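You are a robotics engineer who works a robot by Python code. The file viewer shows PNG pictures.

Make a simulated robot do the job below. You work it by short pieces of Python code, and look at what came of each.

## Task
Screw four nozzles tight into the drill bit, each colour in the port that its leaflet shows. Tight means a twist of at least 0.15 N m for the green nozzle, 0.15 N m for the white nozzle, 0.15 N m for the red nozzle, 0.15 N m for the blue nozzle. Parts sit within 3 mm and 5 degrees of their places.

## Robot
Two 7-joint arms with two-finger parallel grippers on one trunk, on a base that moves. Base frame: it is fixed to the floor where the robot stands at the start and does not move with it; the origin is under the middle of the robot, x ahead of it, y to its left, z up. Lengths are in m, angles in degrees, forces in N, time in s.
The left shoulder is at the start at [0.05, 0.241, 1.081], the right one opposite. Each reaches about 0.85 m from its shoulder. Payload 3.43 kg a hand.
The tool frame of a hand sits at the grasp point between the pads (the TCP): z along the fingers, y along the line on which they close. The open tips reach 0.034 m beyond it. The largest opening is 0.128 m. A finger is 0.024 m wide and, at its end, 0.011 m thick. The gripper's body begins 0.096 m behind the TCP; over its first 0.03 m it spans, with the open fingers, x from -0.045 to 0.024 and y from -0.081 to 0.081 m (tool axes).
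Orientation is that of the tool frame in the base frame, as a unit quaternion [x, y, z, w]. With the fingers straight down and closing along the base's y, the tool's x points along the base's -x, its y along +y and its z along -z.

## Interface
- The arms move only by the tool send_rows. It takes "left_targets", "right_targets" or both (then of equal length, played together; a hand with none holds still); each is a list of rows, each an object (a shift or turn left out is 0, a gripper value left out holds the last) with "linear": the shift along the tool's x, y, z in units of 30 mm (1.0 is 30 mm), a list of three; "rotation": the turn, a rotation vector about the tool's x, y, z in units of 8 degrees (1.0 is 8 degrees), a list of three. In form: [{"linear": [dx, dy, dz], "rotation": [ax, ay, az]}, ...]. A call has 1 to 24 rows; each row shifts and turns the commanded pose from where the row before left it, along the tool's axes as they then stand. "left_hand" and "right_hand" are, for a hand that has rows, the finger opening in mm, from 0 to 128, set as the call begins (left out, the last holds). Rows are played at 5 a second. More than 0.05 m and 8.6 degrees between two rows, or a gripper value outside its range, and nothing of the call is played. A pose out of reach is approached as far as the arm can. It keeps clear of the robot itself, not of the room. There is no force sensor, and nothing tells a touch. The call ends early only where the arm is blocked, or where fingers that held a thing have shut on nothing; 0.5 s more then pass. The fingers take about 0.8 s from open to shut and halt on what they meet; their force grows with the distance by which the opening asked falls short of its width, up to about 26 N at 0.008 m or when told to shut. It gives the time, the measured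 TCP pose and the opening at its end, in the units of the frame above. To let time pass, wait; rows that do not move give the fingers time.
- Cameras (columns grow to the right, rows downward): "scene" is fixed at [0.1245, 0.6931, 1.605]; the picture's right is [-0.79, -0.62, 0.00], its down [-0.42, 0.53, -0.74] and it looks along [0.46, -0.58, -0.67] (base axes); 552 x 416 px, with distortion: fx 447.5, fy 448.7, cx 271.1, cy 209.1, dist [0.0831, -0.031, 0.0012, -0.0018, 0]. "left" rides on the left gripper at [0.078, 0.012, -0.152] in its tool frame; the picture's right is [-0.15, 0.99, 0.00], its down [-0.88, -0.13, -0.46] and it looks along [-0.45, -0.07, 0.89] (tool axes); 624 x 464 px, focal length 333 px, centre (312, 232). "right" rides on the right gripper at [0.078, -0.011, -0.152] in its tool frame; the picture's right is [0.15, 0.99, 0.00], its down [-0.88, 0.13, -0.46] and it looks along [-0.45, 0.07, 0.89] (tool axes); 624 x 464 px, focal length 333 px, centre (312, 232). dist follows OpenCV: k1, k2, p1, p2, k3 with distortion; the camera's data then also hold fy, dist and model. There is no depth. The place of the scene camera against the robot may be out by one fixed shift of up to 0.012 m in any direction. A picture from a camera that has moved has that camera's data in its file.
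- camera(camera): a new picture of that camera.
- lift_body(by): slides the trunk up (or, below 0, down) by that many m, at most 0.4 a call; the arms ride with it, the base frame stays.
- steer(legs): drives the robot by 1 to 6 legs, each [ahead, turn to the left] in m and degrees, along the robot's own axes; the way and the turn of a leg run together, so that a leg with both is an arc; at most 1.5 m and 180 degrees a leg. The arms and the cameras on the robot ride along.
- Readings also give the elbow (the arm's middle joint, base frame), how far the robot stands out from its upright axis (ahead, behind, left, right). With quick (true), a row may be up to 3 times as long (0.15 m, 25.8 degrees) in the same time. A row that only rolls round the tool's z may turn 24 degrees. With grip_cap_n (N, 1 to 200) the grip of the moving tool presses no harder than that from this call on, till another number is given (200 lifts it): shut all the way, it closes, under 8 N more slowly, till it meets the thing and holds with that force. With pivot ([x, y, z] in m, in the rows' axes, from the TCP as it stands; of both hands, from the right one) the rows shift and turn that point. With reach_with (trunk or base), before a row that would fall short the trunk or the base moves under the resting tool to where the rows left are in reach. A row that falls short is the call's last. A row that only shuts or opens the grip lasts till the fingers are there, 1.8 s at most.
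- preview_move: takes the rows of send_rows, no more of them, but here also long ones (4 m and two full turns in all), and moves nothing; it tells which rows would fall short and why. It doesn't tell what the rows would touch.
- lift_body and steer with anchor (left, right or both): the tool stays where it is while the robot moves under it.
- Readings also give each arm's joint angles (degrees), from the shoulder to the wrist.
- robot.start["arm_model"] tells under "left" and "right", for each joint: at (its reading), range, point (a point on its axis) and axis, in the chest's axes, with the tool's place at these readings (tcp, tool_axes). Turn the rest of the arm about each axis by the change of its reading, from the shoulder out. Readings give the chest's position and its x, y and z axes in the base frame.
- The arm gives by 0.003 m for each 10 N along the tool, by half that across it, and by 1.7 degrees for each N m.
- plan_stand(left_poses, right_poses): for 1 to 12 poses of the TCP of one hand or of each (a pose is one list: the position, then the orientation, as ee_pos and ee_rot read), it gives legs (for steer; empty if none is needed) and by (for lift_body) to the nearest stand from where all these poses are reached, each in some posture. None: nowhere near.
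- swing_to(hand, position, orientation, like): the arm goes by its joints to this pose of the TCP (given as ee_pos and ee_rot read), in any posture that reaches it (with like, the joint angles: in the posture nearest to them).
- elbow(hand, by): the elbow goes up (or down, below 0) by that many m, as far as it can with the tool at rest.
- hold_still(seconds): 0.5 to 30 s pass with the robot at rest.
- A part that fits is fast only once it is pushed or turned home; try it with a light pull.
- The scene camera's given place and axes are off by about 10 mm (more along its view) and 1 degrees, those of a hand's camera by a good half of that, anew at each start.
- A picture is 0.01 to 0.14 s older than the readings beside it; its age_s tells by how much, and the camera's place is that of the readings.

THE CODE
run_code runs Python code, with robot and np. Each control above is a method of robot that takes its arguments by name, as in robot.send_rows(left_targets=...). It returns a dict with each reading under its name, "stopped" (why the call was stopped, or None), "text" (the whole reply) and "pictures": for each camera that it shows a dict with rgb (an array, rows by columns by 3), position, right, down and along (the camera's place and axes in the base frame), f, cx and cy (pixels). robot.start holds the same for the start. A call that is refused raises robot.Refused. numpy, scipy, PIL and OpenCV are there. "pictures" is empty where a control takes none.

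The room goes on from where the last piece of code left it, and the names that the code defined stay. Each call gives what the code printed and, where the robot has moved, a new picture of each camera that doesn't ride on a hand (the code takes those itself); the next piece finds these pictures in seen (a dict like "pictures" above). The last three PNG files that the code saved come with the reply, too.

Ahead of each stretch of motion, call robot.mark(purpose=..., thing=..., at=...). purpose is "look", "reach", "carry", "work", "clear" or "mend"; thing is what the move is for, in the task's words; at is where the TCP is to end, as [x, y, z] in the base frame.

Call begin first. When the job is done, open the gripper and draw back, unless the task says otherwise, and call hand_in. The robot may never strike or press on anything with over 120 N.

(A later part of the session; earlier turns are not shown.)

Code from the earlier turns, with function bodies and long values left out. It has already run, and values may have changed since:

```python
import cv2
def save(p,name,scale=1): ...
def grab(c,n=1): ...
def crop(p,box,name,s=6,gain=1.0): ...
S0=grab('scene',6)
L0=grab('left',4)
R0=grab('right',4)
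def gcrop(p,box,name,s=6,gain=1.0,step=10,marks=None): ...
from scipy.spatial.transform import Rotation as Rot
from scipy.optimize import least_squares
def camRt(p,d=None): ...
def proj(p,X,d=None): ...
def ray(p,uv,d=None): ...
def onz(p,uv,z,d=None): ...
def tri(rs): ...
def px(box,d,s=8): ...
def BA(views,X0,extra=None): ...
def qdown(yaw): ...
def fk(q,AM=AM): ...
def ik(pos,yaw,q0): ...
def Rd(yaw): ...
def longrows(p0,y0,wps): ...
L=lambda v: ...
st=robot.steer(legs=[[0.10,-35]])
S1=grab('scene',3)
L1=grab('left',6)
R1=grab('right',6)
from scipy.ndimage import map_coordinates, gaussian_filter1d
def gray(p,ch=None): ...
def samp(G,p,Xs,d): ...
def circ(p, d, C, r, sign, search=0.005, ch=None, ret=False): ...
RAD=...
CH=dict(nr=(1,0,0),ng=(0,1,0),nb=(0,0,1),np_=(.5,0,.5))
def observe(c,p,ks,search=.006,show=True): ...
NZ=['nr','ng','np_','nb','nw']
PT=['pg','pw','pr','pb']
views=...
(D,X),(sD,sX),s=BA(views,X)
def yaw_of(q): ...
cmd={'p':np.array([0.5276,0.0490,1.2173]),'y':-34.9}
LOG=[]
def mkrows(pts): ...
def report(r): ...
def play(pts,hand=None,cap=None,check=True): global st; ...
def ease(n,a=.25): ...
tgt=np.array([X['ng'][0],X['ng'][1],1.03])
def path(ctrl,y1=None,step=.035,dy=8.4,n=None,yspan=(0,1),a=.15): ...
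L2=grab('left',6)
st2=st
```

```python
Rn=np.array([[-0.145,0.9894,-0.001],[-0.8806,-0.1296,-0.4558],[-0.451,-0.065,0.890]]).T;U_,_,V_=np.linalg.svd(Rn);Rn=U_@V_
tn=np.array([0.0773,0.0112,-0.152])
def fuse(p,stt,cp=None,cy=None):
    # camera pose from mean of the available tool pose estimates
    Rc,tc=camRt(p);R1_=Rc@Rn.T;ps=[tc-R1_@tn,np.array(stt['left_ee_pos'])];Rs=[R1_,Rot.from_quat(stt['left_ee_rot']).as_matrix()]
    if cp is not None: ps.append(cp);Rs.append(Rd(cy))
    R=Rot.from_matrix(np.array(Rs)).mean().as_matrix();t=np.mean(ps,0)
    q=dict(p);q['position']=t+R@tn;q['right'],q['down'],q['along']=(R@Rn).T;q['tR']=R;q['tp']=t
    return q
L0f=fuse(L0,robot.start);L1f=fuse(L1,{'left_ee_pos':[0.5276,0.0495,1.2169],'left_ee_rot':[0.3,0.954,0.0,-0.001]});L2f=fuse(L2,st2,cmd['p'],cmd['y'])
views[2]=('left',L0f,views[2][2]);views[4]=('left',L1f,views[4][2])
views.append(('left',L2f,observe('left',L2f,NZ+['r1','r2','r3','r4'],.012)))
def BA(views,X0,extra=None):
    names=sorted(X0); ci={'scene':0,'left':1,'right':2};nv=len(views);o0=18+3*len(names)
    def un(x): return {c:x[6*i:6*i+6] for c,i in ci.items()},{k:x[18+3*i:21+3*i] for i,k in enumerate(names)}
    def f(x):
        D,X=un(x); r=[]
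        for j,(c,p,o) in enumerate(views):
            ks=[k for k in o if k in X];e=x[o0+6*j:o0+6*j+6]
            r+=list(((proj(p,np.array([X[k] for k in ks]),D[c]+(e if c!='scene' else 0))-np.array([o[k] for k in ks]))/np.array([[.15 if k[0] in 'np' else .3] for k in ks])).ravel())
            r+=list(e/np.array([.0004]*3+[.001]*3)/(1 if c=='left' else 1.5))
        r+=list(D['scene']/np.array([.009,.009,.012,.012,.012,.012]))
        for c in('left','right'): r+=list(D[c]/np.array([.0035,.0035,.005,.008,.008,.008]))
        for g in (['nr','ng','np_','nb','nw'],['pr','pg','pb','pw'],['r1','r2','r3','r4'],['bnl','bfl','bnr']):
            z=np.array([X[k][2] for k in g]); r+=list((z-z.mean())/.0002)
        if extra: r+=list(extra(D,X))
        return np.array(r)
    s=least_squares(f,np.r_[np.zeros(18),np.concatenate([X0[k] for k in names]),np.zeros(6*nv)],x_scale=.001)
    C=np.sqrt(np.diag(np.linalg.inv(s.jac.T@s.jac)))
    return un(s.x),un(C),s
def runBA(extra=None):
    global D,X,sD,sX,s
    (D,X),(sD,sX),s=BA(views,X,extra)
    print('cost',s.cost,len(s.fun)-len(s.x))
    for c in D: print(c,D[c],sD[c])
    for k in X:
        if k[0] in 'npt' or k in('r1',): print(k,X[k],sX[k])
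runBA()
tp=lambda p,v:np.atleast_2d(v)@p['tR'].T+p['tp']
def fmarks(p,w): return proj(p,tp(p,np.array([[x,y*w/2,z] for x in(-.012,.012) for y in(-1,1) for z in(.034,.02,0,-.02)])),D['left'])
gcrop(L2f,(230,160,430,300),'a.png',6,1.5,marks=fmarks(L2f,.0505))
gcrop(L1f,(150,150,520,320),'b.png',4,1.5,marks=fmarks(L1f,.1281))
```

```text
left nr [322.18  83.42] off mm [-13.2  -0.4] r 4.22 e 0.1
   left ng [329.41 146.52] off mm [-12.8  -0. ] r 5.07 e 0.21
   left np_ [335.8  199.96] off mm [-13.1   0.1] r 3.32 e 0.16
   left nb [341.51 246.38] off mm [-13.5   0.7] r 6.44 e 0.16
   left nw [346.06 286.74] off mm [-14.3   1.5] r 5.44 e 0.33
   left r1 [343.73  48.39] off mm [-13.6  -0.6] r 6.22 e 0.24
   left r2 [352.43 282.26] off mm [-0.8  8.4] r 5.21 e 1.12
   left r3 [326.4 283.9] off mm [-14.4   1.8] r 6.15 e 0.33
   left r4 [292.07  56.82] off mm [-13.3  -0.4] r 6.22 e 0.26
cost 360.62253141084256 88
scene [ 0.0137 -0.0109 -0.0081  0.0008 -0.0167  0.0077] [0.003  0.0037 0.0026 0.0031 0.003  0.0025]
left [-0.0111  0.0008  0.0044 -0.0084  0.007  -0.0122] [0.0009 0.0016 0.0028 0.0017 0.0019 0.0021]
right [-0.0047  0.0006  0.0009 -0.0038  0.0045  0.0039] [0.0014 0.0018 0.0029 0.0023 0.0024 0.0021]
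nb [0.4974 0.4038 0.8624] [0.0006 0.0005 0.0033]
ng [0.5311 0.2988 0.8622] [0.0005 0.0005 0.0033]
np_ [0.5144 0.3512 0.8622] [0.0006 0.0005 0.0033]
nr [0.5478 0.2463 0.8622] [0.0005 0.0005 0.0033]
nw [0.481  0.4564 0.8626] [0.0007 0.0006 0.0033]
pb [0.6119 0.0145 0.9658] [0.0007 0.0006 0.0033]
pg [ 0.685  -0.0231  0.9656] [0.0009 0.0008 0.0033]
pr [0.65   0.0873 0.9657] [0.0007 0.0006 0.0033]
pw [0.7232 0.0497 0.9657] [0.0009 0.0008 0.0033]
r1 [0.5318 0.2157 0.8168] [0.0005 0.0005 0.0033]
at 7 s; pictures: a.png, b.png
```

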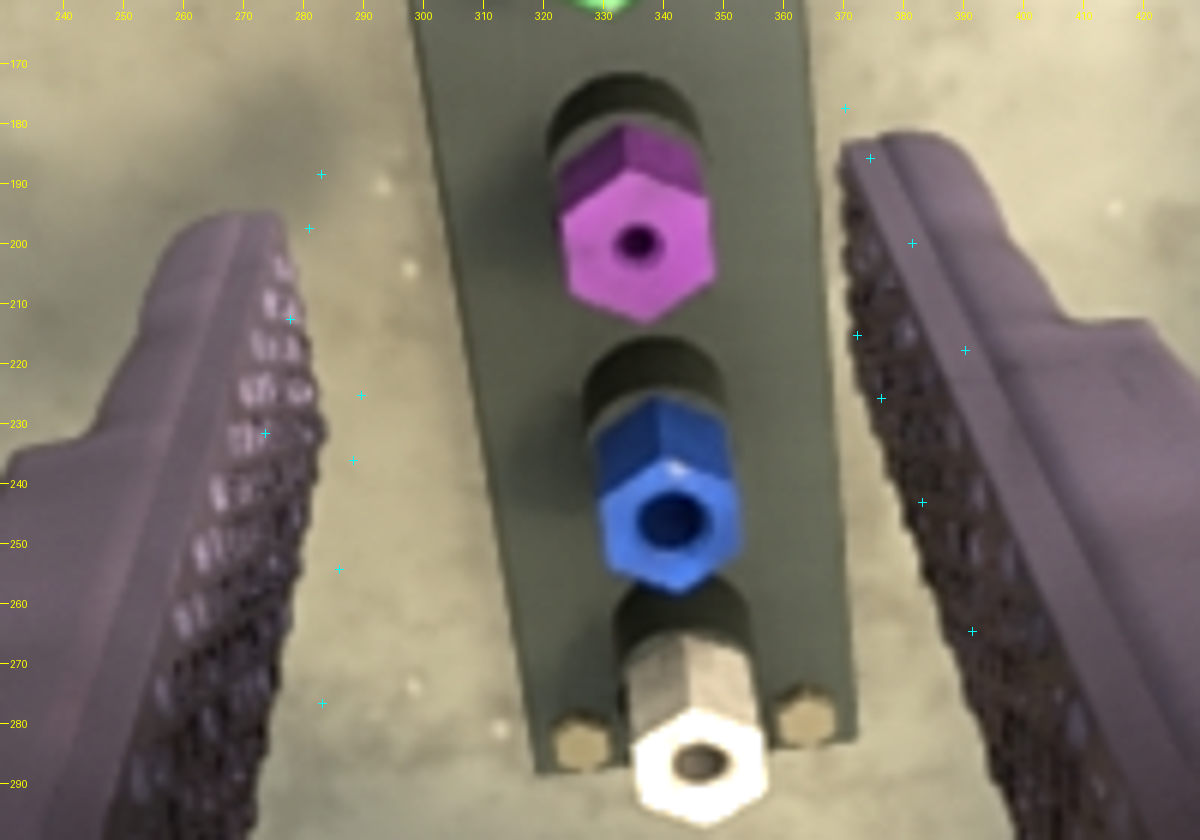

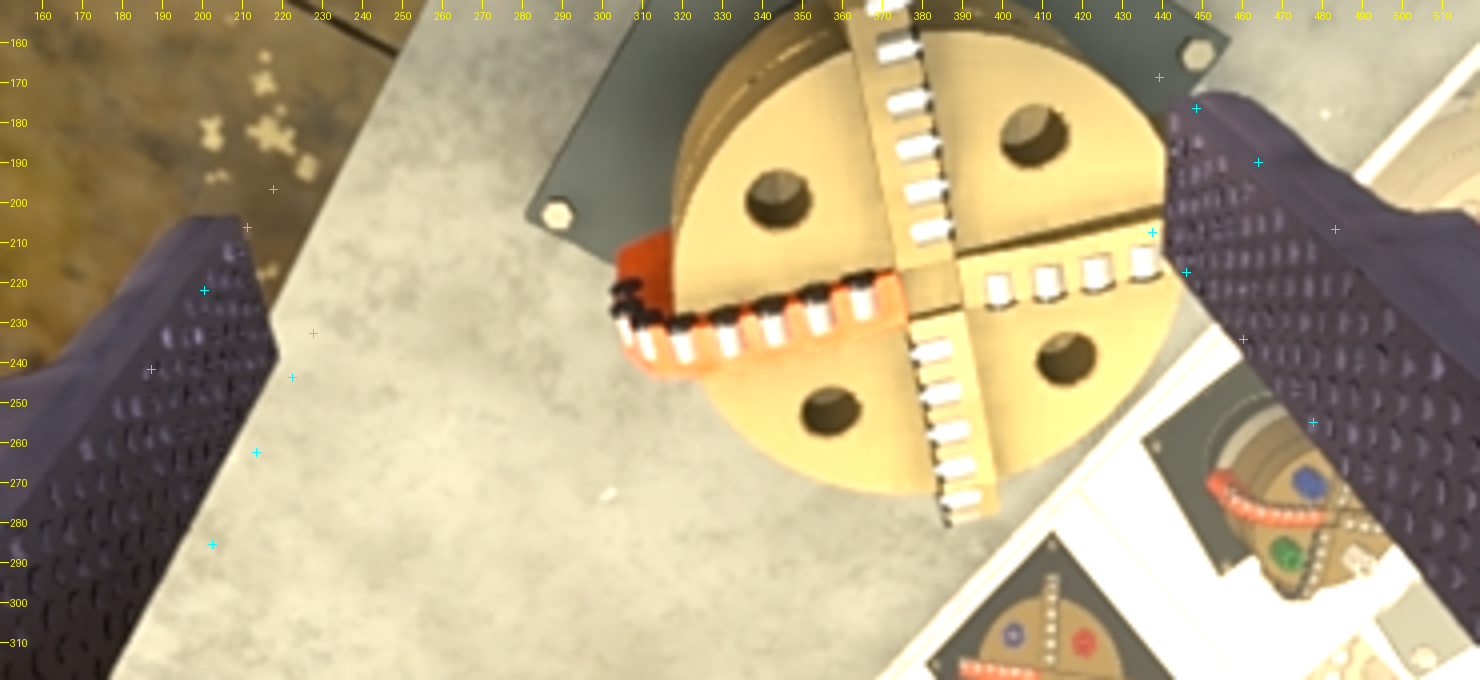

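```python
views[-1]=('left',L2f,observe('left',L2f,NZ+['r1','r2','r3','r4'],.005))
FT=[((.012,-.06405),(209.5,203.5)),((-.012,-.06405),(219,239)),((.012,.06405),(441.5,175)),((-.012,.06405),(440,213.5)),((.012,-.02525),(276,195)),((-.012,-.02525),(283.5,231.5)),((.012,.02525),(370,184))]
FTX=np.array([[a[0],a[1],.034] for a,b in FT]);FTU=np.array([b for a,b in FT])
def fing(D,X): return ((proj(L2f,tp(L2f,FTX),D['left'])-FTU)/2.0).ravel()
runBA(); print(fing(D,X).reshape(-1,2)*2)
runBA(fing); print(fing(D,X).reshape(-1,2)*2)
```

```text
left nr [322.18  83.42] off mm [0.3 0.2] r 4.13 e 0.1
   left ng [329.42 146.51] off mm [0.4 0.2] r 4.96 e 0.21
   left np_ [335.81 199.97] off mm [ 0.4 -0. ] r 3.25 e 0.16
   left nb [341.5  246.38] off mm [ 0.3 -0.2] r 6.27 e 0.16
   left nw [346.05 286.74] off mm [ 0.2 -0.4] r 5.3 e 0.33
   left r1 [343.74  48.39] off mm [-0.3  0. ] r 6.13 e 0.24
   left r2 [353.12 282.89] off mm [5.6 5.1] r 4.8 e 1.17
   left r3 [326.4 283.9] off mm [-0.2  0.3] r 6.03 e 0.32
   left r4 [292.07  56.82] off mm [-0.2  0. ] r 6.11 e 0.25
cost 338.0122859375357 88
scene [ 0.0129 -0.0103 -0.0077  0.0013 -0.0159  0.0071] [0.003  0.0037 0.0026 0.0031 0.003  0.0025]
left [-0.0107  0.0011  0.0046 -0.0076  0.0062 -0.0124] [0.0009 0.0016 0.0028 0.0017 0.0019 0.0021]
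right [-0.0048  0.0008  0.0011 -0.0033  0.0048  0.0037] [0.0014 0.0018 0.0029 0.0023 0.0024 0.0021]
nb [0.4974 0.4037 0.8623] [0.0006 0.0005 0.0033]
ng [0.531  0.2988 0.8621] [0.0005 0.0005 0.0033]
np_ [0.5143 0.3511 0.8621] [0.0006 0.0005 0.0033]
nr [0.5477 0.2463 0.8621] [0.0005 0.0005 0.0033]
nw [0.481  0.4564 0.8624] [0.0007 0.0006 0.0033]
pb [0.6119 0.0146 0.9656] [0.0007 0.0006 0.0033]
pg [ 0.685  -0.0231  0.9654] [0.0009 0.0008 0.0033]
pr [0.65   0.0874 0.9656] [0.0007 0.0006 0.0033]
pw [0.7231 0.0497 0.9656] [0.0009 0.0008 0.0033]
r1 [0.5317 0.2157 0.8169] [0.0005 0.0005 0.0033]
[[ 7.8702 -6.8947]
 [ 8.5182 -6.4221]
 [-2.3573 -6.4249]
 [-2.6329 -6.0034]
 [ 6.6769 -6.6489]
 [ 5.9092 -6.3193]
 [ 0.075  -6.6953]]
cost 348.6458404731662 102
scene [ 0.0123 -0.0037 -0.0013  0.0007 -0.0154  0.0041] [0.003  0.0032 0.0018 0.0031 0.003  0.0022]
left [-0.0087 -0.0028  0.013  -0.0059  0.0037 -0.0151] [0.0006 0.0005 0.0011 0.0015 0.0017 0.0019]
right [-0.0038 -0.0024  0.0088 -0.0018  0.0036  0.0018] [0.0014 0.0013 0.0014 0.0022 0.0024 0.002 ]
nb [0.4964 0.4038 0.853 ] [0.0005 0.0005 0.0014]
ng [0.5302 0.2991 0.8528] [0.0005 0.0004 0.0014]
np_ [0.5134 0.3513 0.8528] [0.0005 0.0005 0.0014]
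nr [0.547  0.2466 0.8528] [0.0005 0.0004 0.0014]
nw [0.48   0.4564 0.8531] [0.0006 0.0006 0.0014]
pb [0.6119 0.0152 0.9563] [0.0007 0.0006 0.0015]
pg [ 0.685  -0.0223  0.9561] [0.0009 0.0007 0.0015]
pr [0.6499 0.0881 0.9562] [0.0007 0.0006 0.0015]
pw [0.7229 0.0505 0.9561] [0.0008 0.0007 0.0015]
r1 [0.5311 0.2159 0.8075] [0.0005 0.0005 0.0015]
[[ 0.9338 -1.314 ]
 [ 2.3235  0.3931]
 [ 0.8658 -1.3892]
 [ 0.3021  0.5325]
 [ 2.5665 -1.2083]
 [ 2.2633  0.4301]
 [-0.0372 -1.4688]]
at 7 s; pictures: none, as the robot has not moved
```

```python
views[-1][2].pop('r2')
runBA(); print(fing(D,X).reshape(-1,2)*2)
runBA(fing); print(fing(D,X).reshape(-1,2)*2)
print(s.x[-6*len(views):].reshape(-1,6)*1000)
S2=grab('scene',3)
gcrop(S2,(180,190,280,330),'a.png',8,2,marks=proj(S2,tp(L2f,np.array([[x,y,.034] for x in(-.012,.012) for y in(-.036,-.02525,.02525,.036)])),D['scene']))
```

```text
cost 18.263631844328877 86
scene [ 0.0058 -0.0019 -0.0054  0.0089 -0.0091 -0.0004] [0.003  0.0037 0.0026 0.0031 0.003  0.0025]
left [-0.006   0.0013  0.0046 -0.006  -0.0032 -0.0165] [0.0009 0.0016 0.0028 0.0018 0.0019 0.0021]
right [-0.0037  0.0025  0.0005 -0.0009  0.003  -0.0009] [0.0014 0.0018 0.0029 0.0023 0.0024 0.0021]
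nb [0.4963 0.4039 0.8609] [0.0006 0.0005 0.0033]
ng [0.5299 0.2989 0.8609] [0.0005 0.0005 0.0033]
np_ [0.5132 0.3513 0.8608] [0.0006 0.0005 0.0033]
nr [0.5466 0.2463 0.861 ] [0.0005 0.0005 0.0033]
nw [0.4797 0.4565 0.861 ] [0.0007 0.0006 0.0033]
pb [0.612  0.0153 0.9655] [0.0007 0.0006 0.0033]
pg [ 0.6851 -0.0224  0.9655] [0.0009 0.0008 0.0033]
pr [0.6498 0.0882 0.9653] [0.0007 0.0006 0.0033]
pw [0.7227 0.0507 0.9654] [0.0009 0.0008 0.0033]
r1 [0.5306 0.2155 0.8172] [0.0005 0.0005 0.0033]
[[ 3.3953 -7.0887]
 [ 4.2593 -6.64  ]
 [-6.8525 -6.0607]
 [-6.8136 -5.4791]
 [ 1.9118 -6.6433]
 [ 1.4181 -6.2888]
 [-4.708  -6.4685]]
cost 24.418040051305255 100
scene [ 0.0063  0.0035 -0.0001  0.0079 -0.0096 -0.    ] [0.003  0.0032 0.0018 0.0031 0.003  0.0022]
left [-0.0065 -0.003   0.0124 -0.0065 -0.0027 -0.016 ] [0.0006 0.0005 0.0011 0.0015 0.0017 0.0019]
right [-0.0036 -0.0012  0.0079 -0.0005  0.0025 -0.0007] [0.0014 0.0013 0.0014 0.0022 0.0024 0.002 ]
nb [0.4965 0.4039 0.8521] [0.0006 0.0005 0.0014]
ng [0.5301 0.2988 0.852 ] [0.0005 0.0004 0.0014]
np_ [0.5134 0.3512 0.852 ] [0.0005 0.0005 0.0014]
nr [0.5468 0.2462 0.8521] [0.0005 0.0004 0.0014]
nw [0.4799 0.4565 0.8521] [0.0006 0.0006 0.0014]
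pb [0.6121 0.0151 0.9568] [0.0007 0.0006 0.0015]
pg [ 0.6851 -0.0226  0.9567] [0.0009 0.0007 0.0015]
pr [0.6499 0.088  0.9566] [0.0007 0.0006 0.0015]
pw [0.7228 0.0505 0.9567] [0.0008 0.0007 0.0015]
r1 [0.5308 0.2154 0.8083] [0.0005 0.0005 0.0015]
[[-0.2503 -1.0358]
 [ 1.2311  0.4742]
 [-1.0827 -0.9739]
 [-1.4402  0.8904]
 [ 0.9503 -0.8643]
 [ 0.7941  0.614 ]
 [-1.9622 -1.0698]]
[[ 0.      0.      0.     -0.      0.     -0.    ]
 [ 0.     -0.      0.      0.     -0.      0.    ]
 [ 0.134   0.0663  0.127  -0.3983  0.4479 -0.0243]
 [ 0.1734 -0.2343  0.3239  1.0809 -0.0922 -0.1595]
 [-0.0776 -0.0271  0.0218  0.4441 -0.3408 -0.2491]
 [-0.2795  0.1995 -0.2096 -1.0995  0.1816  0.1356]
 [-0.0003  0.0692 -0.1575 -0.3034  0.0247  0.0625]]
diff 0.7991786858974359
at 7 s; pictures: a.png
```

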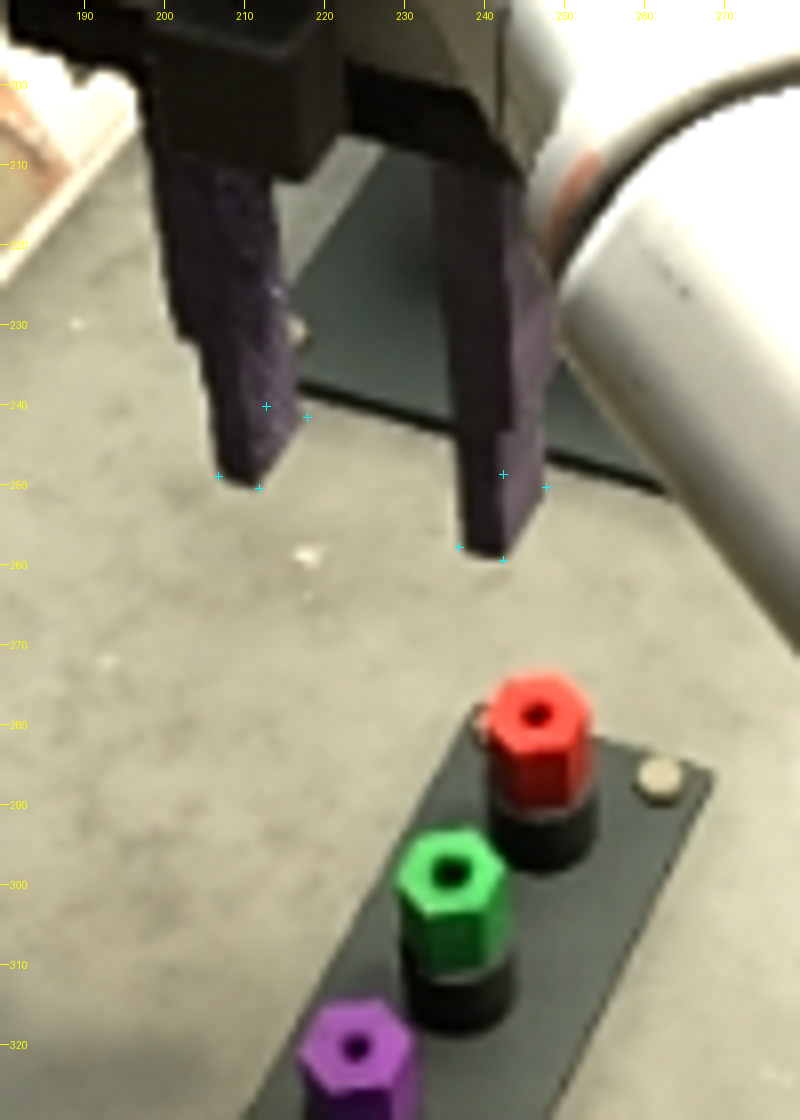

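```python
tgt=X['ng']+[0,0,.018]
d=X['nw']-X['nr'];YR=float(np.degrees(np.arctan2(d[1],d[0])));print(YR)
robot.mark(purpose='reach',thing='green nozzle',at=[float(a) for a in tgt])
play(path([tgt+[0,0,.10],tgt+[0,0,.05],tgt],YR,step=.03,a=.3),hand=42)
L3=fuse(grab('left',6),st,cmd['p'],cmd['y'])
views.append(('left',L3,observe('left',L3,['nr','ng','np_'],.004)))
runBA(fing)
print('in tool',(X['ng']-L3['tp'])@L3['tR'])
save(L3,'a.png',2)
def hexpts(C,ang,r=.01386,dz=0): return np.array([C+[r*np.cos(np.radians(ang+60*i)),r*np.sin(np.radians(ang+60*i)),dz] for i in range(6)])
gcrop(L3,(250,130,410,280),'b.png',6,1.2,marks=proj(L3,np.r_[hexpts(X['ng'],YR),hexpts(X['ng'],YR,dz=-.024),tp(L3,[0,0,.018])],D['left']))
S3=grab('scene',3);gcrop(S3,(190,240,290,350),'c.png',8,2)
```

```text
107.63827801136176
t 8.6 stopped None pos [0.5306, 0.2984, 0.8701] err mm [ 0.5 -0.4  0.1] yaw 107.6 yawerr -0.07 tilt [-0.25  0.04] grip 0.0421 q [59.3, 133.0, -71.9, 127.9, -76.6, 73.7, -41.2] chest [0.0935, -0.0288, 1.0808]
diff 2.8967370781756556
   left nr [311.9  112.12] off mm [-0.2  0. ] r 4.01 e 0.11
   left ng [325.84 221.88] off mm [-0.3  0.1] r 4.84 e 0.13
   left np_ [336.58 304.24] off mm [-0.5  0.6] r 3.08 e 0.16
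cost 25.822736285682424 106
scene [ 0.0065  0.0033  0.0005  0.0079 -0.0096 -0.    ] [0.0029 0.0032 0.0017 0.0031 0.003  0.0022]
left [-0.0065 -0.003   0.0125 -0.0063 -0.0026 -0.016 ] [0.0005 0.0005 0.001  0.0014 0.0016 0.0018]
right [-0.0034 -0.0012  0.008  -0.0005  0.0026 -0.0007] [0.0013 0.0013 0.0014 0.0022 0.0024 0.002 ]
nb [0.4963 0.4037 0.8526] [0.0005 0.0004 0.0012]
ng [0.53   0.2987 0.8525] [0.0004 0.0004 0.0012]
np_ [0.5132 0.3511 0.8525] [0.0004 0.0004 0.0012]
nr [0.5466 0.2462 0.8526] [0.0004 0.0004 0.0012]
nw [0.4798 0.4562 0.8526] [0.0006 0.0005 0.0012]
pb [0.6118 0.0153 0.9572] [0.0006 0.0005 0.0014]
pg [ 0.6848 -0.0224  0.9571] [0.0008 0.0006 0.0014]
pr [0.6496 0.0881 0.9569] [0.0006 0.0005 0.0014]
pw [0.7224 0.0506 0.957 ] [0.0008 0.0006 0.0014]
r1 [0.5306 0.2154 0.8089] [0.0004 0.0004 0.0013]
in tool [-0.0005  0.0001  0.0176]
diff 0.797818538647343
at 9 s; pictures: scene, a.png, b.png, c.png
```

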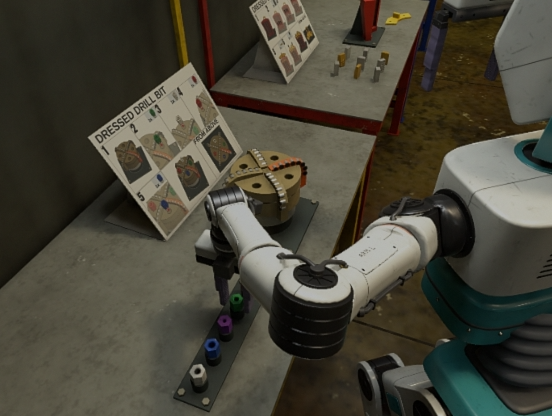

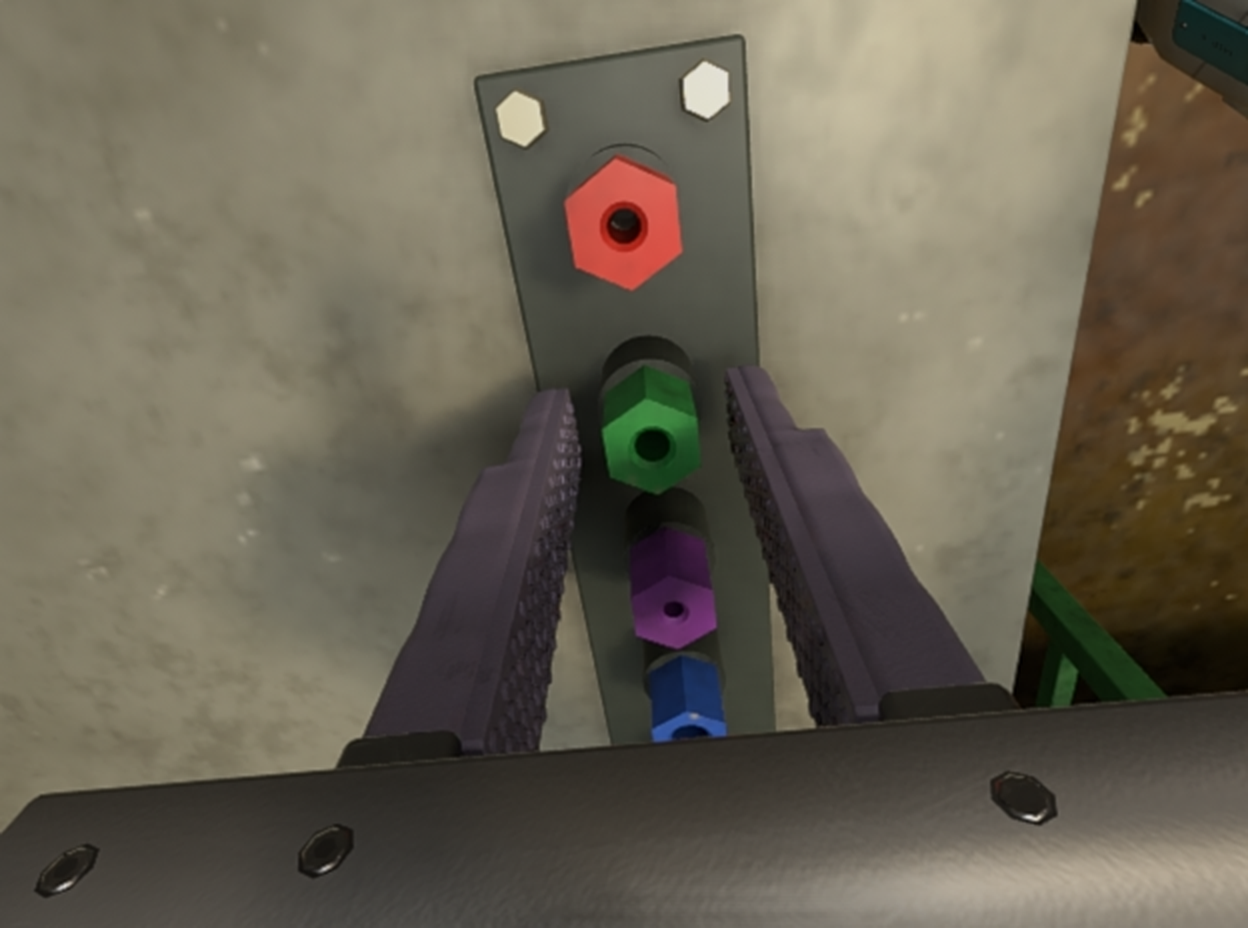

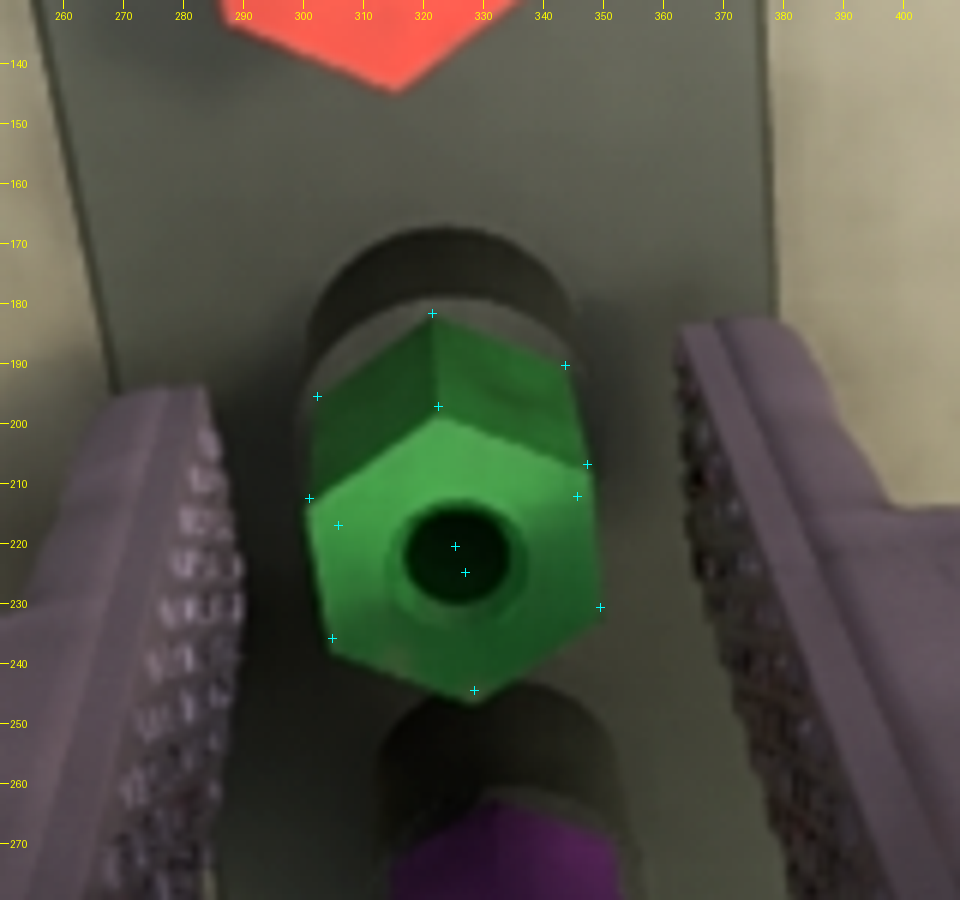

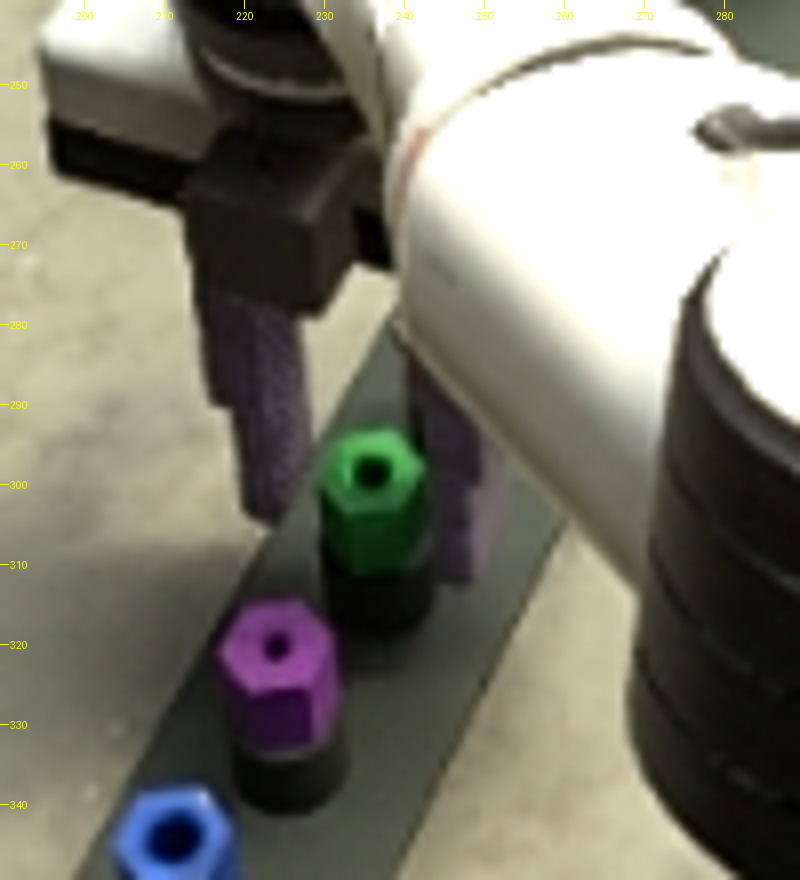

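```python
robot.mark(purpose='reach',thing='green nozzle',at=[float(a) for a in cmd['p']])
play([(cmd['p'],cmd['y'])],hand=0,cap=24)
L4=fuse(grab('left',4),st,cmd['p'],cmd['y'])
tgt=cmd['p']+[0,0,.085]
robot.mark(purpose='carry',thing='green nozzle',at=[float(a) for a in tgt])
play(path([tgt],n=5,a=.4))
L5=fuse(grab('left',6),st,cmd['p'],cmd['y'])
gcrop(L4,(270,160,390,270),'a.png',6,1.2)
gcrop(L5,(270,160,390,270),'b.png',6,1.2)
S4=grab('scene',4);gcrop(S4,(195,230,275,330),'c.png',10,2,marks=proj(S4,np.array([X['ng']+[0,0,.085+.0015-d] for d in (0,.024,.034,.044,.054)]),D['scene']))
```

```text
t 9.6 stopped None pos [0.5307, 0.2983, 0.87] err mm [ 0.6 -0.5 -0. ] yaw 107.6 yawerr -0.07 tilt [-0.25  0.04] grip 0.0234 q [59.3, 133.0, -71.9, 127.9, -76.6, 73.7, -41.2] chest [0.0934, -0.0287, 1.0808]
diff 3.7626996297524316
t 10.9 stopped None pos [0.5292, 0.2995, 0.9542] err mm [-0.9  0.7 -0.8] yaw 107.6 yawerr -0.07 tilt [-0.25  0.04] grip 0.0234 q [59.8, 135.8, -56.1, 123.9, -66.0, 87.7, -43.5] chest [0.0935, -0.0287, 1.0804]
diff 1.0141122347480107
diff 0.7976138633407656
at 11 s; pictures: scene, a.png, b.png, c.png
```

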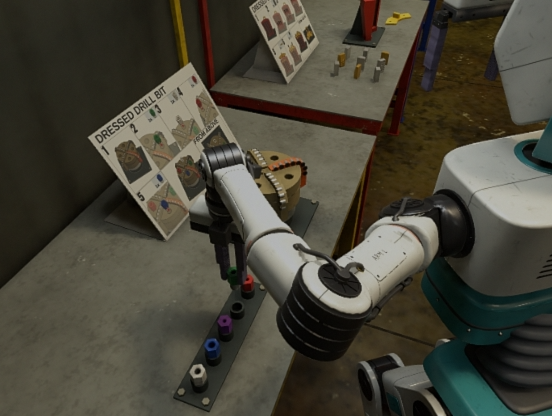

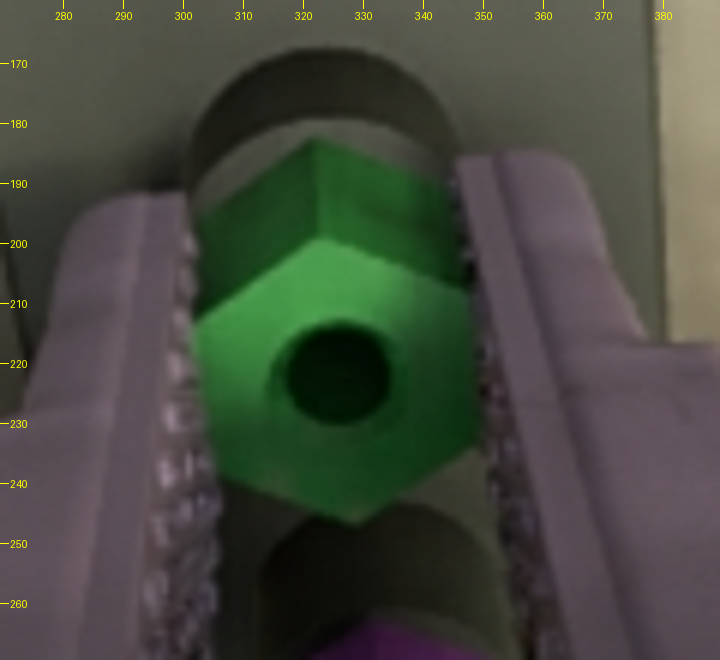

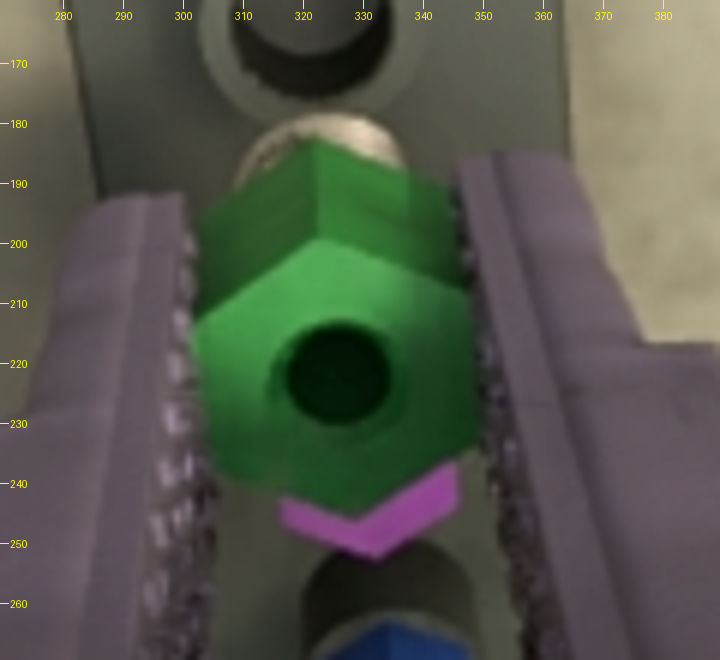

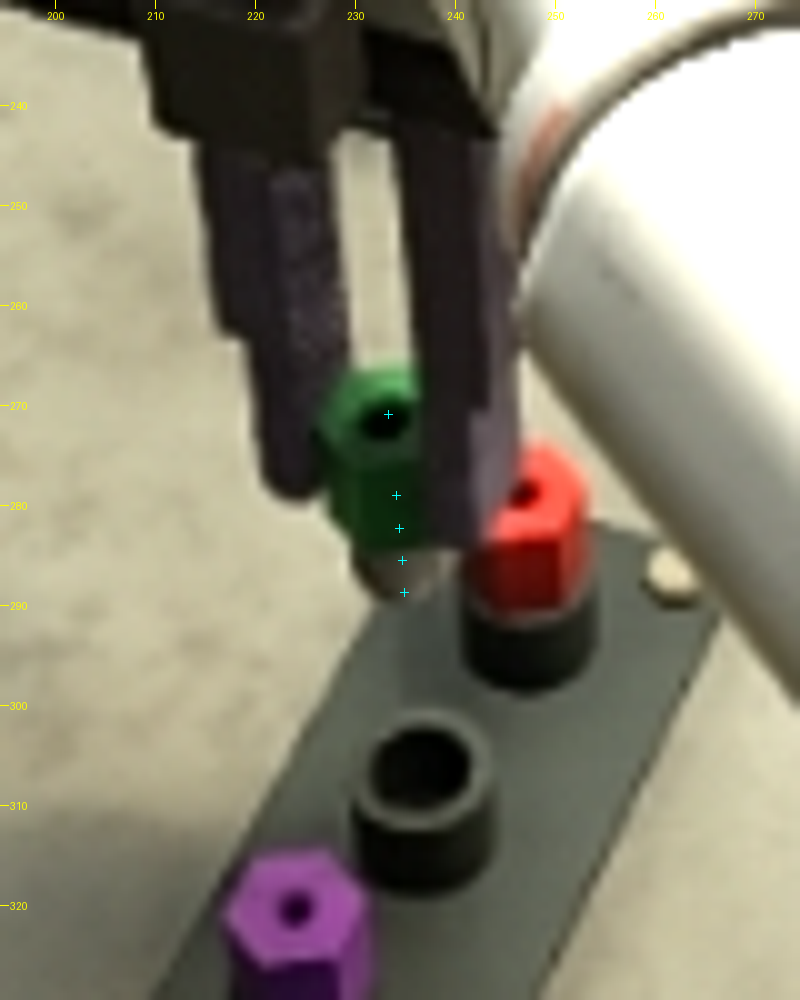

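```python
def ok(pts): return robot.preview_move(left_targets=mkrows(pts))['text'].startswith('every row is in reach')
tgt=X['pg']+[0,0,.075]
ctrl=[cmd['p']+[0,-.01,.13],tgt+[-.02,.04,.085],tgt+[0,0,.05],tgt]
for y in (275,280,285,290,295,300,305): print(y,ok(path(ctrl,y,n=24,a=.08)))
pts=path(ctrl,280,n=24,a=.12)
print(np.array([list(p)+[y] for p,y in pts]))
```

```text
275 True
280 True
285 True
290 True
295 True
300 True
305 True
[[  0.5301   0.2985   0.9586 109.0548]
 [  0.5307   0.2965   0.9692 113.3043]
 [  0.5331   0.2904   0.9858 120.3869]
 [  0.5378   0.2798   1.0029 128.5461]
 [  0.5438   0.2666   1.0176 136.7052]
 [  0.5507   0.2518   1.0302 144.8643]
 [  0.5583   0.2358   1.041  153.0235]
 [  0.5663   0.2192   1.0502 161.1826]
 [  0.5745   0.202    1.0582 169.3417]
 [  0.583    0.1844   1.065  177.5009]
 [  0.5917   0.1666   1.0708 185.66  ]
 [  0.6005   0.1485   1.0756 193.8191]
 [  0.6094   0.1303   1.0796 201.9783]
 [  0.6184   0.1119   1.0826 210.1374]
 [  0.6275   0.0934   1.0846 218.2965]
 [  0.6366   0.0749   1.0857 226.4557]
 [  0.6457   0.0564   1.0855 234.6148]
 [  0.6549   0.0379   1.0838 242.7739]
 [  0.6639   0.0197   1.0801 250.9331]
 [  0.6726   0.0022   1.0734 259.0922]
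 [  0.6801  -0.0129   1.0617 267.2514]
 [  0.684   -0.0208   1.0463 274.3339]
 [  0.6847  -0.0223   1.0356 278.5835]
 [  0.6848  -0.0224   1.0321 280.    ]]
at 11 s; pictures: scene
```

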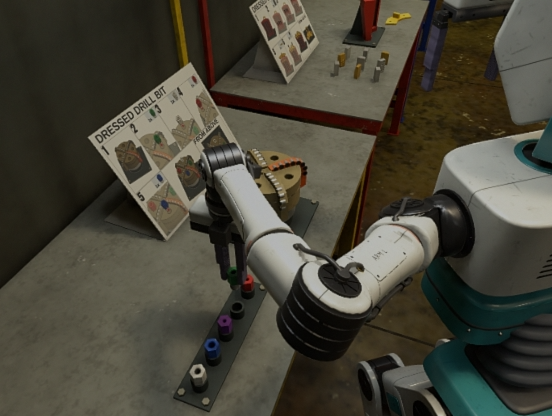

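```python
tgt=X['pg']+[0,0,.088]
ctrl=[cmd['p']+[0,-.01,.13],tgt+[-.02,.04,.06],tgt+[0,0,.035],tgt]
robot.mark(purpose='carry',thing='green nozzle',at=[float(a) for a in tgt])
play(path(ctrl,286,n=24,a=.12))
L6=fuse(grab('left',6),st,cmd['p'],cmd['y'])
def ring(C,r,n=16): return np.array([C+[r*np.cos(a),r*np.sin(a),0] for a in np.linspace(0,2*np.pi,n,endpoint=False)])
save(L6,'a.png',2)
gcrop(L6,(190,20,450,270),'b.png',4,1.2,marks=proj(L6,np.concatenate([ring(X[k],.0105) for k in PT]),D['left']))
S5=grab('scene',4);gcrop(S5,(200,100,330,230),'c.png',7,1.6)
```

```text
t 16.2 stopped None pos [0.6838, -0.024, 1.0438] err mm [-1.  -1.6 -1.3] yaw 286.0 yawerr 0.01 tilt [-0.07 -0.09] grip 0.0234 q [-31.7, 139.9, 34.1, 82.7, -48.5, 87.5, 161.0] chest [0.0938, -0.0289, 1.0818]
diff 7.37233826996758
diff 0.7963480699554069
at 16 s; pictures: scene, a.png, b.png, c.png
```

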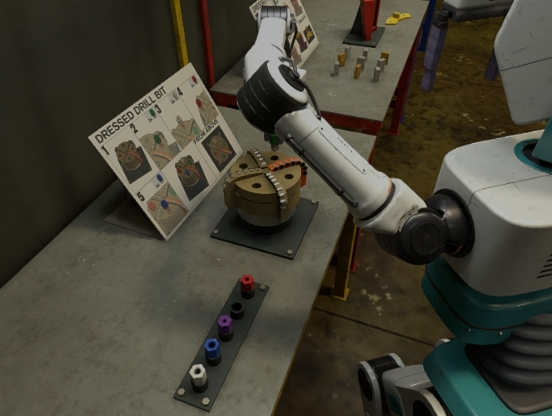

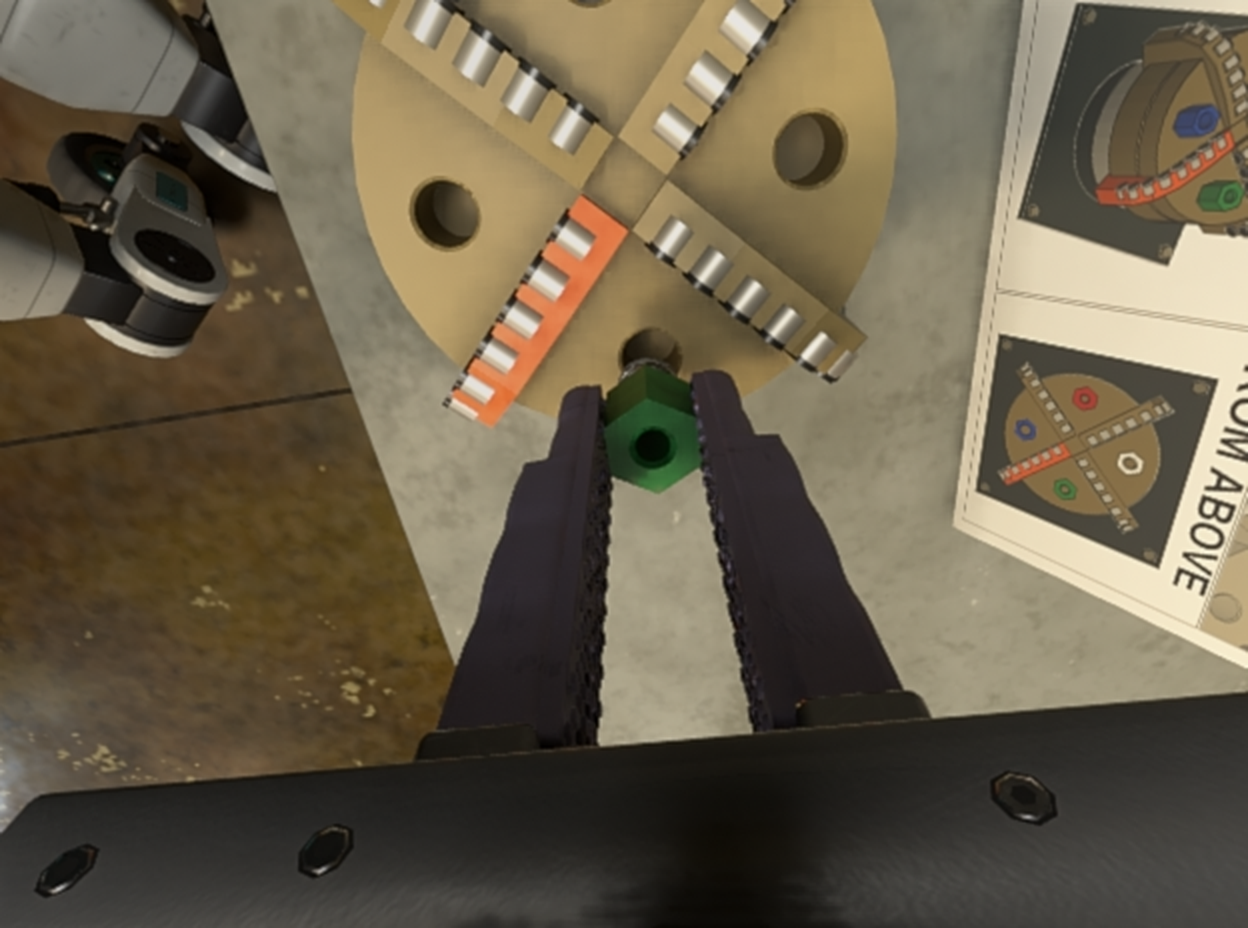

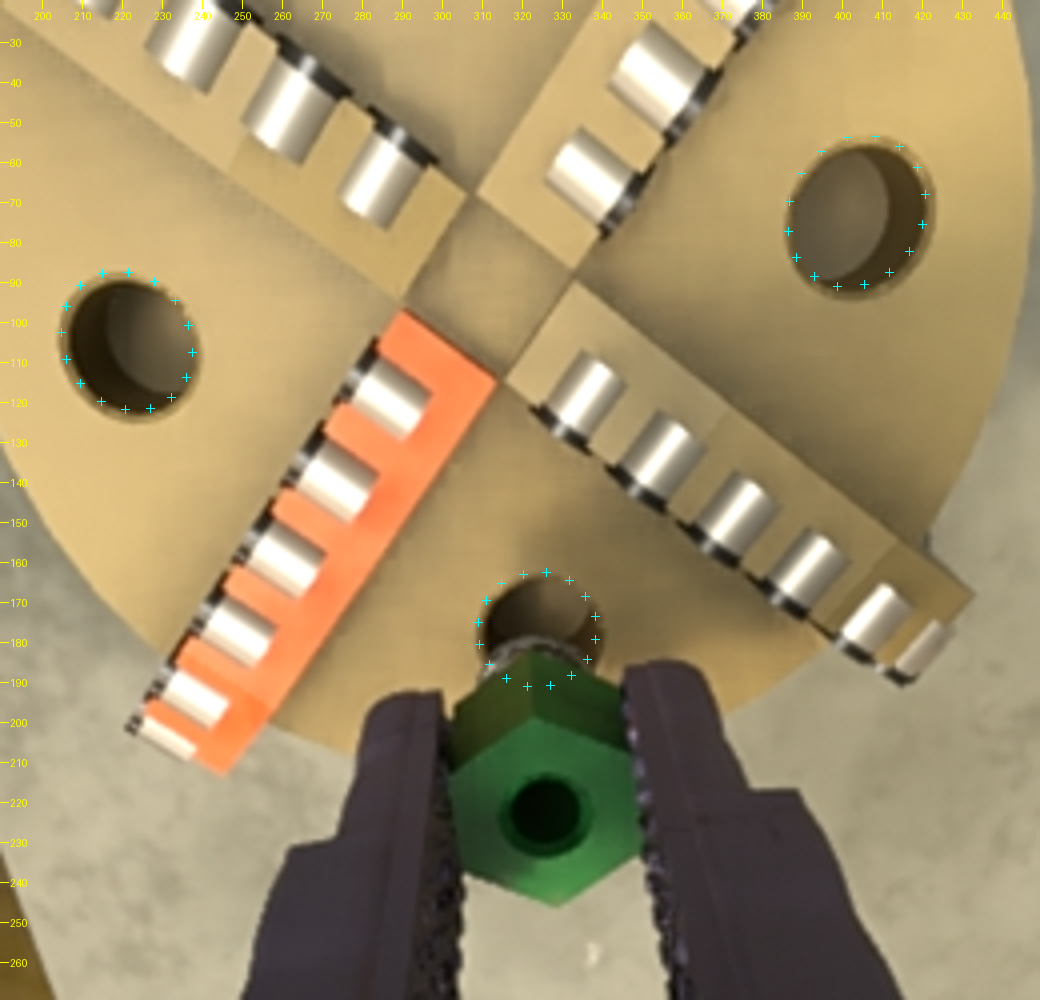

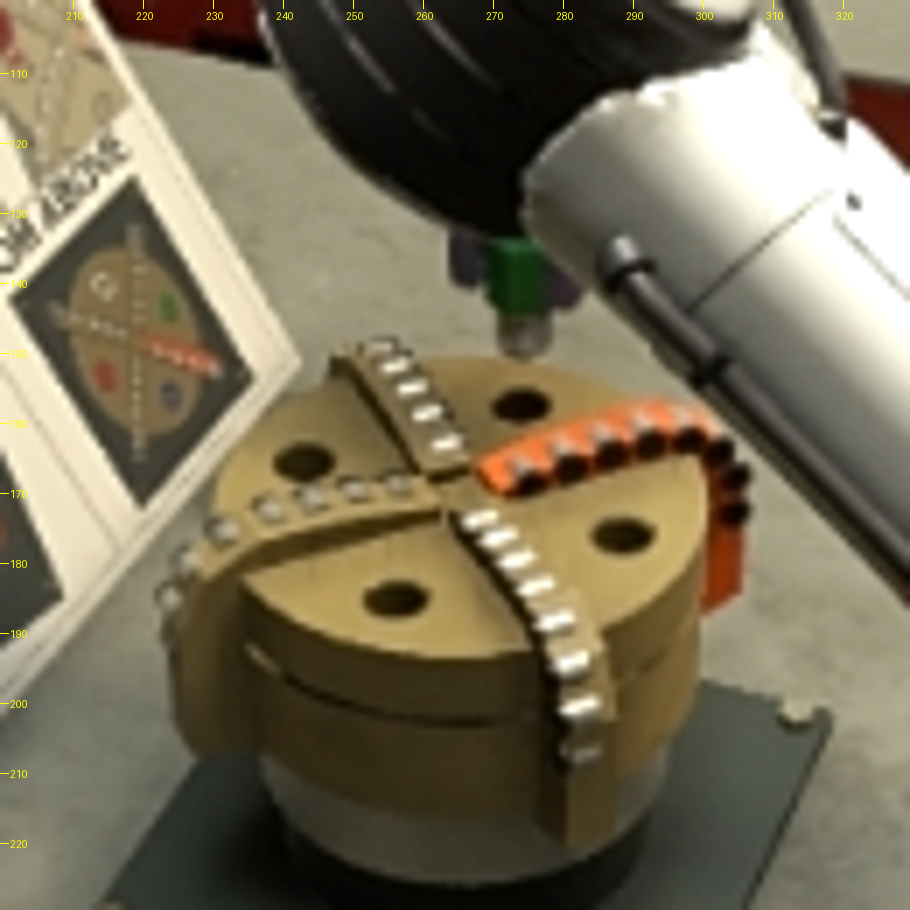

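```python
def arc(p,d,C,r,a0=0,a1=360,w=.0012,sign=1,fixr=False):
    G=gray(p);C=np.array(C,float);an=np.radians(np.linspace(a0,a1,60,endpoint=False));U=np.c_[np.cos(an),np.sin(an),0*an]
    for it in range(6):
        rr=np.linspace(r-w,r+w,41)
        pr=samp(G,p,C+U[:,None,:]*rr[None,:,None],d)
        gr=np.clip(sign*gaussian_filter1d(pr,2,axis=1,order=1),0,None)
        gr=np.clip(gr-.5*gr.max(1,keepdims=True),0,None)+1e-9
        re=(gr*rr).sum(1)/gr.sum(1);E=U[:,:2]*re[:,None]
        s=least_squares(lambda x:(np.linalg.norm(E-x[:2],axis=1)-(r if fixr else x[2]))*1000,[0,0,r],loss='cauchy',f_scale=.2,x_scale=.001)
        C[:2]+=s.x[:2];r=s.x[2]
    return C,r,np.sqrt(np.mean(s.fun**2))
def hexfit(p,d,C,ang,freez=True,sr=.003,sa=30,zr=.006,AF=.024):
    A=p['rgb'].astype(float);A=[cv2.GaussianBlur(np.log(A[...,i]+12),(0,0),.6) for i in range(3)]
    tt=np.linspace(-.0055,.0055,9)
    def sc(x):
        a=np.radians(x[3]+30+60*np.arange(6));N=np.c_[np.cos(a),np.sin(a),0*a];T=np.c_[-np.sin(a),np.cos(a),0*a]
        E=C+np.array(x[:3])/1000+N[:,None]*AF/2+T[:,None]*tt[None,:,None]
        uv=proj(p,np.stack([E+N[:,None]*.0004,E-N[:,None]*.0004]).reshape(-1,3),d)
        v=np.stack([map_coordinates(G,[uv[:,1],uv[:,0]],order=1,mode='nearest') for G in A]).reshape(3,2,6,9)
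        return -np.sqrt(np.linalg.norm((v[:,0]-v[:,1]).mean(2),axis=0)).sum()
    from scipy.optimize import minimize
    rs=np.random.RandomState(0);c=[[rs.uniform(-sr,sr)*1000,rs.uniform(-sr,sr)*1000,rs.uniform(-zr,zr)*1000*freez,ang+rs.uniform(-sa,sa)] for i in range(900)]+[[0,0,0,ang]]
    c=sorted(c,key=sc)[:5];m=np.array([1,1,freez,1.])
    b=min((minimize(lambda x:sc(x*m),x0,method='Nelder-Mead',options=dict(initial_simplex=np.r_[[x0],np.array(x0)+np.diag([.4,.4,1,2])],xatol=.01,fatol=1e-4)) for x0 in c),key=lambda r:r.fun)
    return C+(b.x*m)[:3]/1000,b.x[3],-b.fun
intool=lambda p,v:((np.array(v)-p['tp'])@p['tR']*1000).round(2)
for p,y in ((L3,YR),(L4,YR),(L5,YR),(L6,286)):
    C,a,e=hexfit(p,D['left'],tp(p,[0,0,.016])[0],y,sa=5,sr=.0015,zr=.003);print(intool(p,C),round(a-y,1),round(e,2),C)
for k in('nr','np_'):
    print(k,hexfit(L3,D['left'],X[k]+[0,0,.0015],YR,sa=5,sr=.0015,zr=.003),X[k])
Cs={}
for k,(a0,a1) in dict(pb=(0,360),pw=(0,360),pg=(106-105,106+105)).items():
    C,r,e=arc(L6,D['left'],X[k]+[.0005,-.0007,0],.0114,a0,a1,w=.0009);Cs[k]=C
    print(k,(C-X[k])*1000,r,e,intool(L6,C))
print(np.linalg.norm(Cs['pb']-Cs['pw']),np.linalg.norm(X['pb']-X['pw']))
gcrop(L6,(290,150,360,255),'b.png',10,1.4,marks=proj(L6,ring(Cs['pg'],r),D['left']))
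gcrop(L6,(375,45,435,105),'a.png',12,1.4,marks=proj(L6,ring(Cs['pw'],r),D['left']))
```

```text
[ 1.1   0.15 11.92] -0.8 4.59 [0.5304 0.2971 0.8582]
[ 0.87  0.52 12.34] 0.5 4.15 [0.5301 0.2972 0.8577]
[-0.19  0.42 15.17] -0.5 4.26 [0.5292 0.2987 0.9398]
[-0.16  0.28 15.1 ] -0.3 4.12 [ 0.6845 -0.0234  1.0294]
nr (array([0.5467, 0.2461, 0.8576]), np.float64(107.54428252092933), np.float64(4.640783807556876)) [0.5466 0.2462 0.8526]
np_ (array([0.5142, 0.3479, 0.8589]), np.float64(106.76069020535927), np.float64(3.9947908656975875)) [0.5132 0.3511 0.8525]
pb [ 0.2738 -1.3089  0.    ] 0.011196831833415995 0.2810013484288459 [ 55.79 -58.97  87.36]
pw [ 1.0841 -0.9884  0.    ] 0.011450534805842646 0.22375048763203517 [59.39 57.95 87.41]
pg [ 1.0309 -1.4949  0.    ] 0.011174326624765855 0.22661410420262418 [-0.89  1.46 87.42]
0.11697146951220222 0.11610205329937606
at 16 s; pictures: b.png, a.png
```

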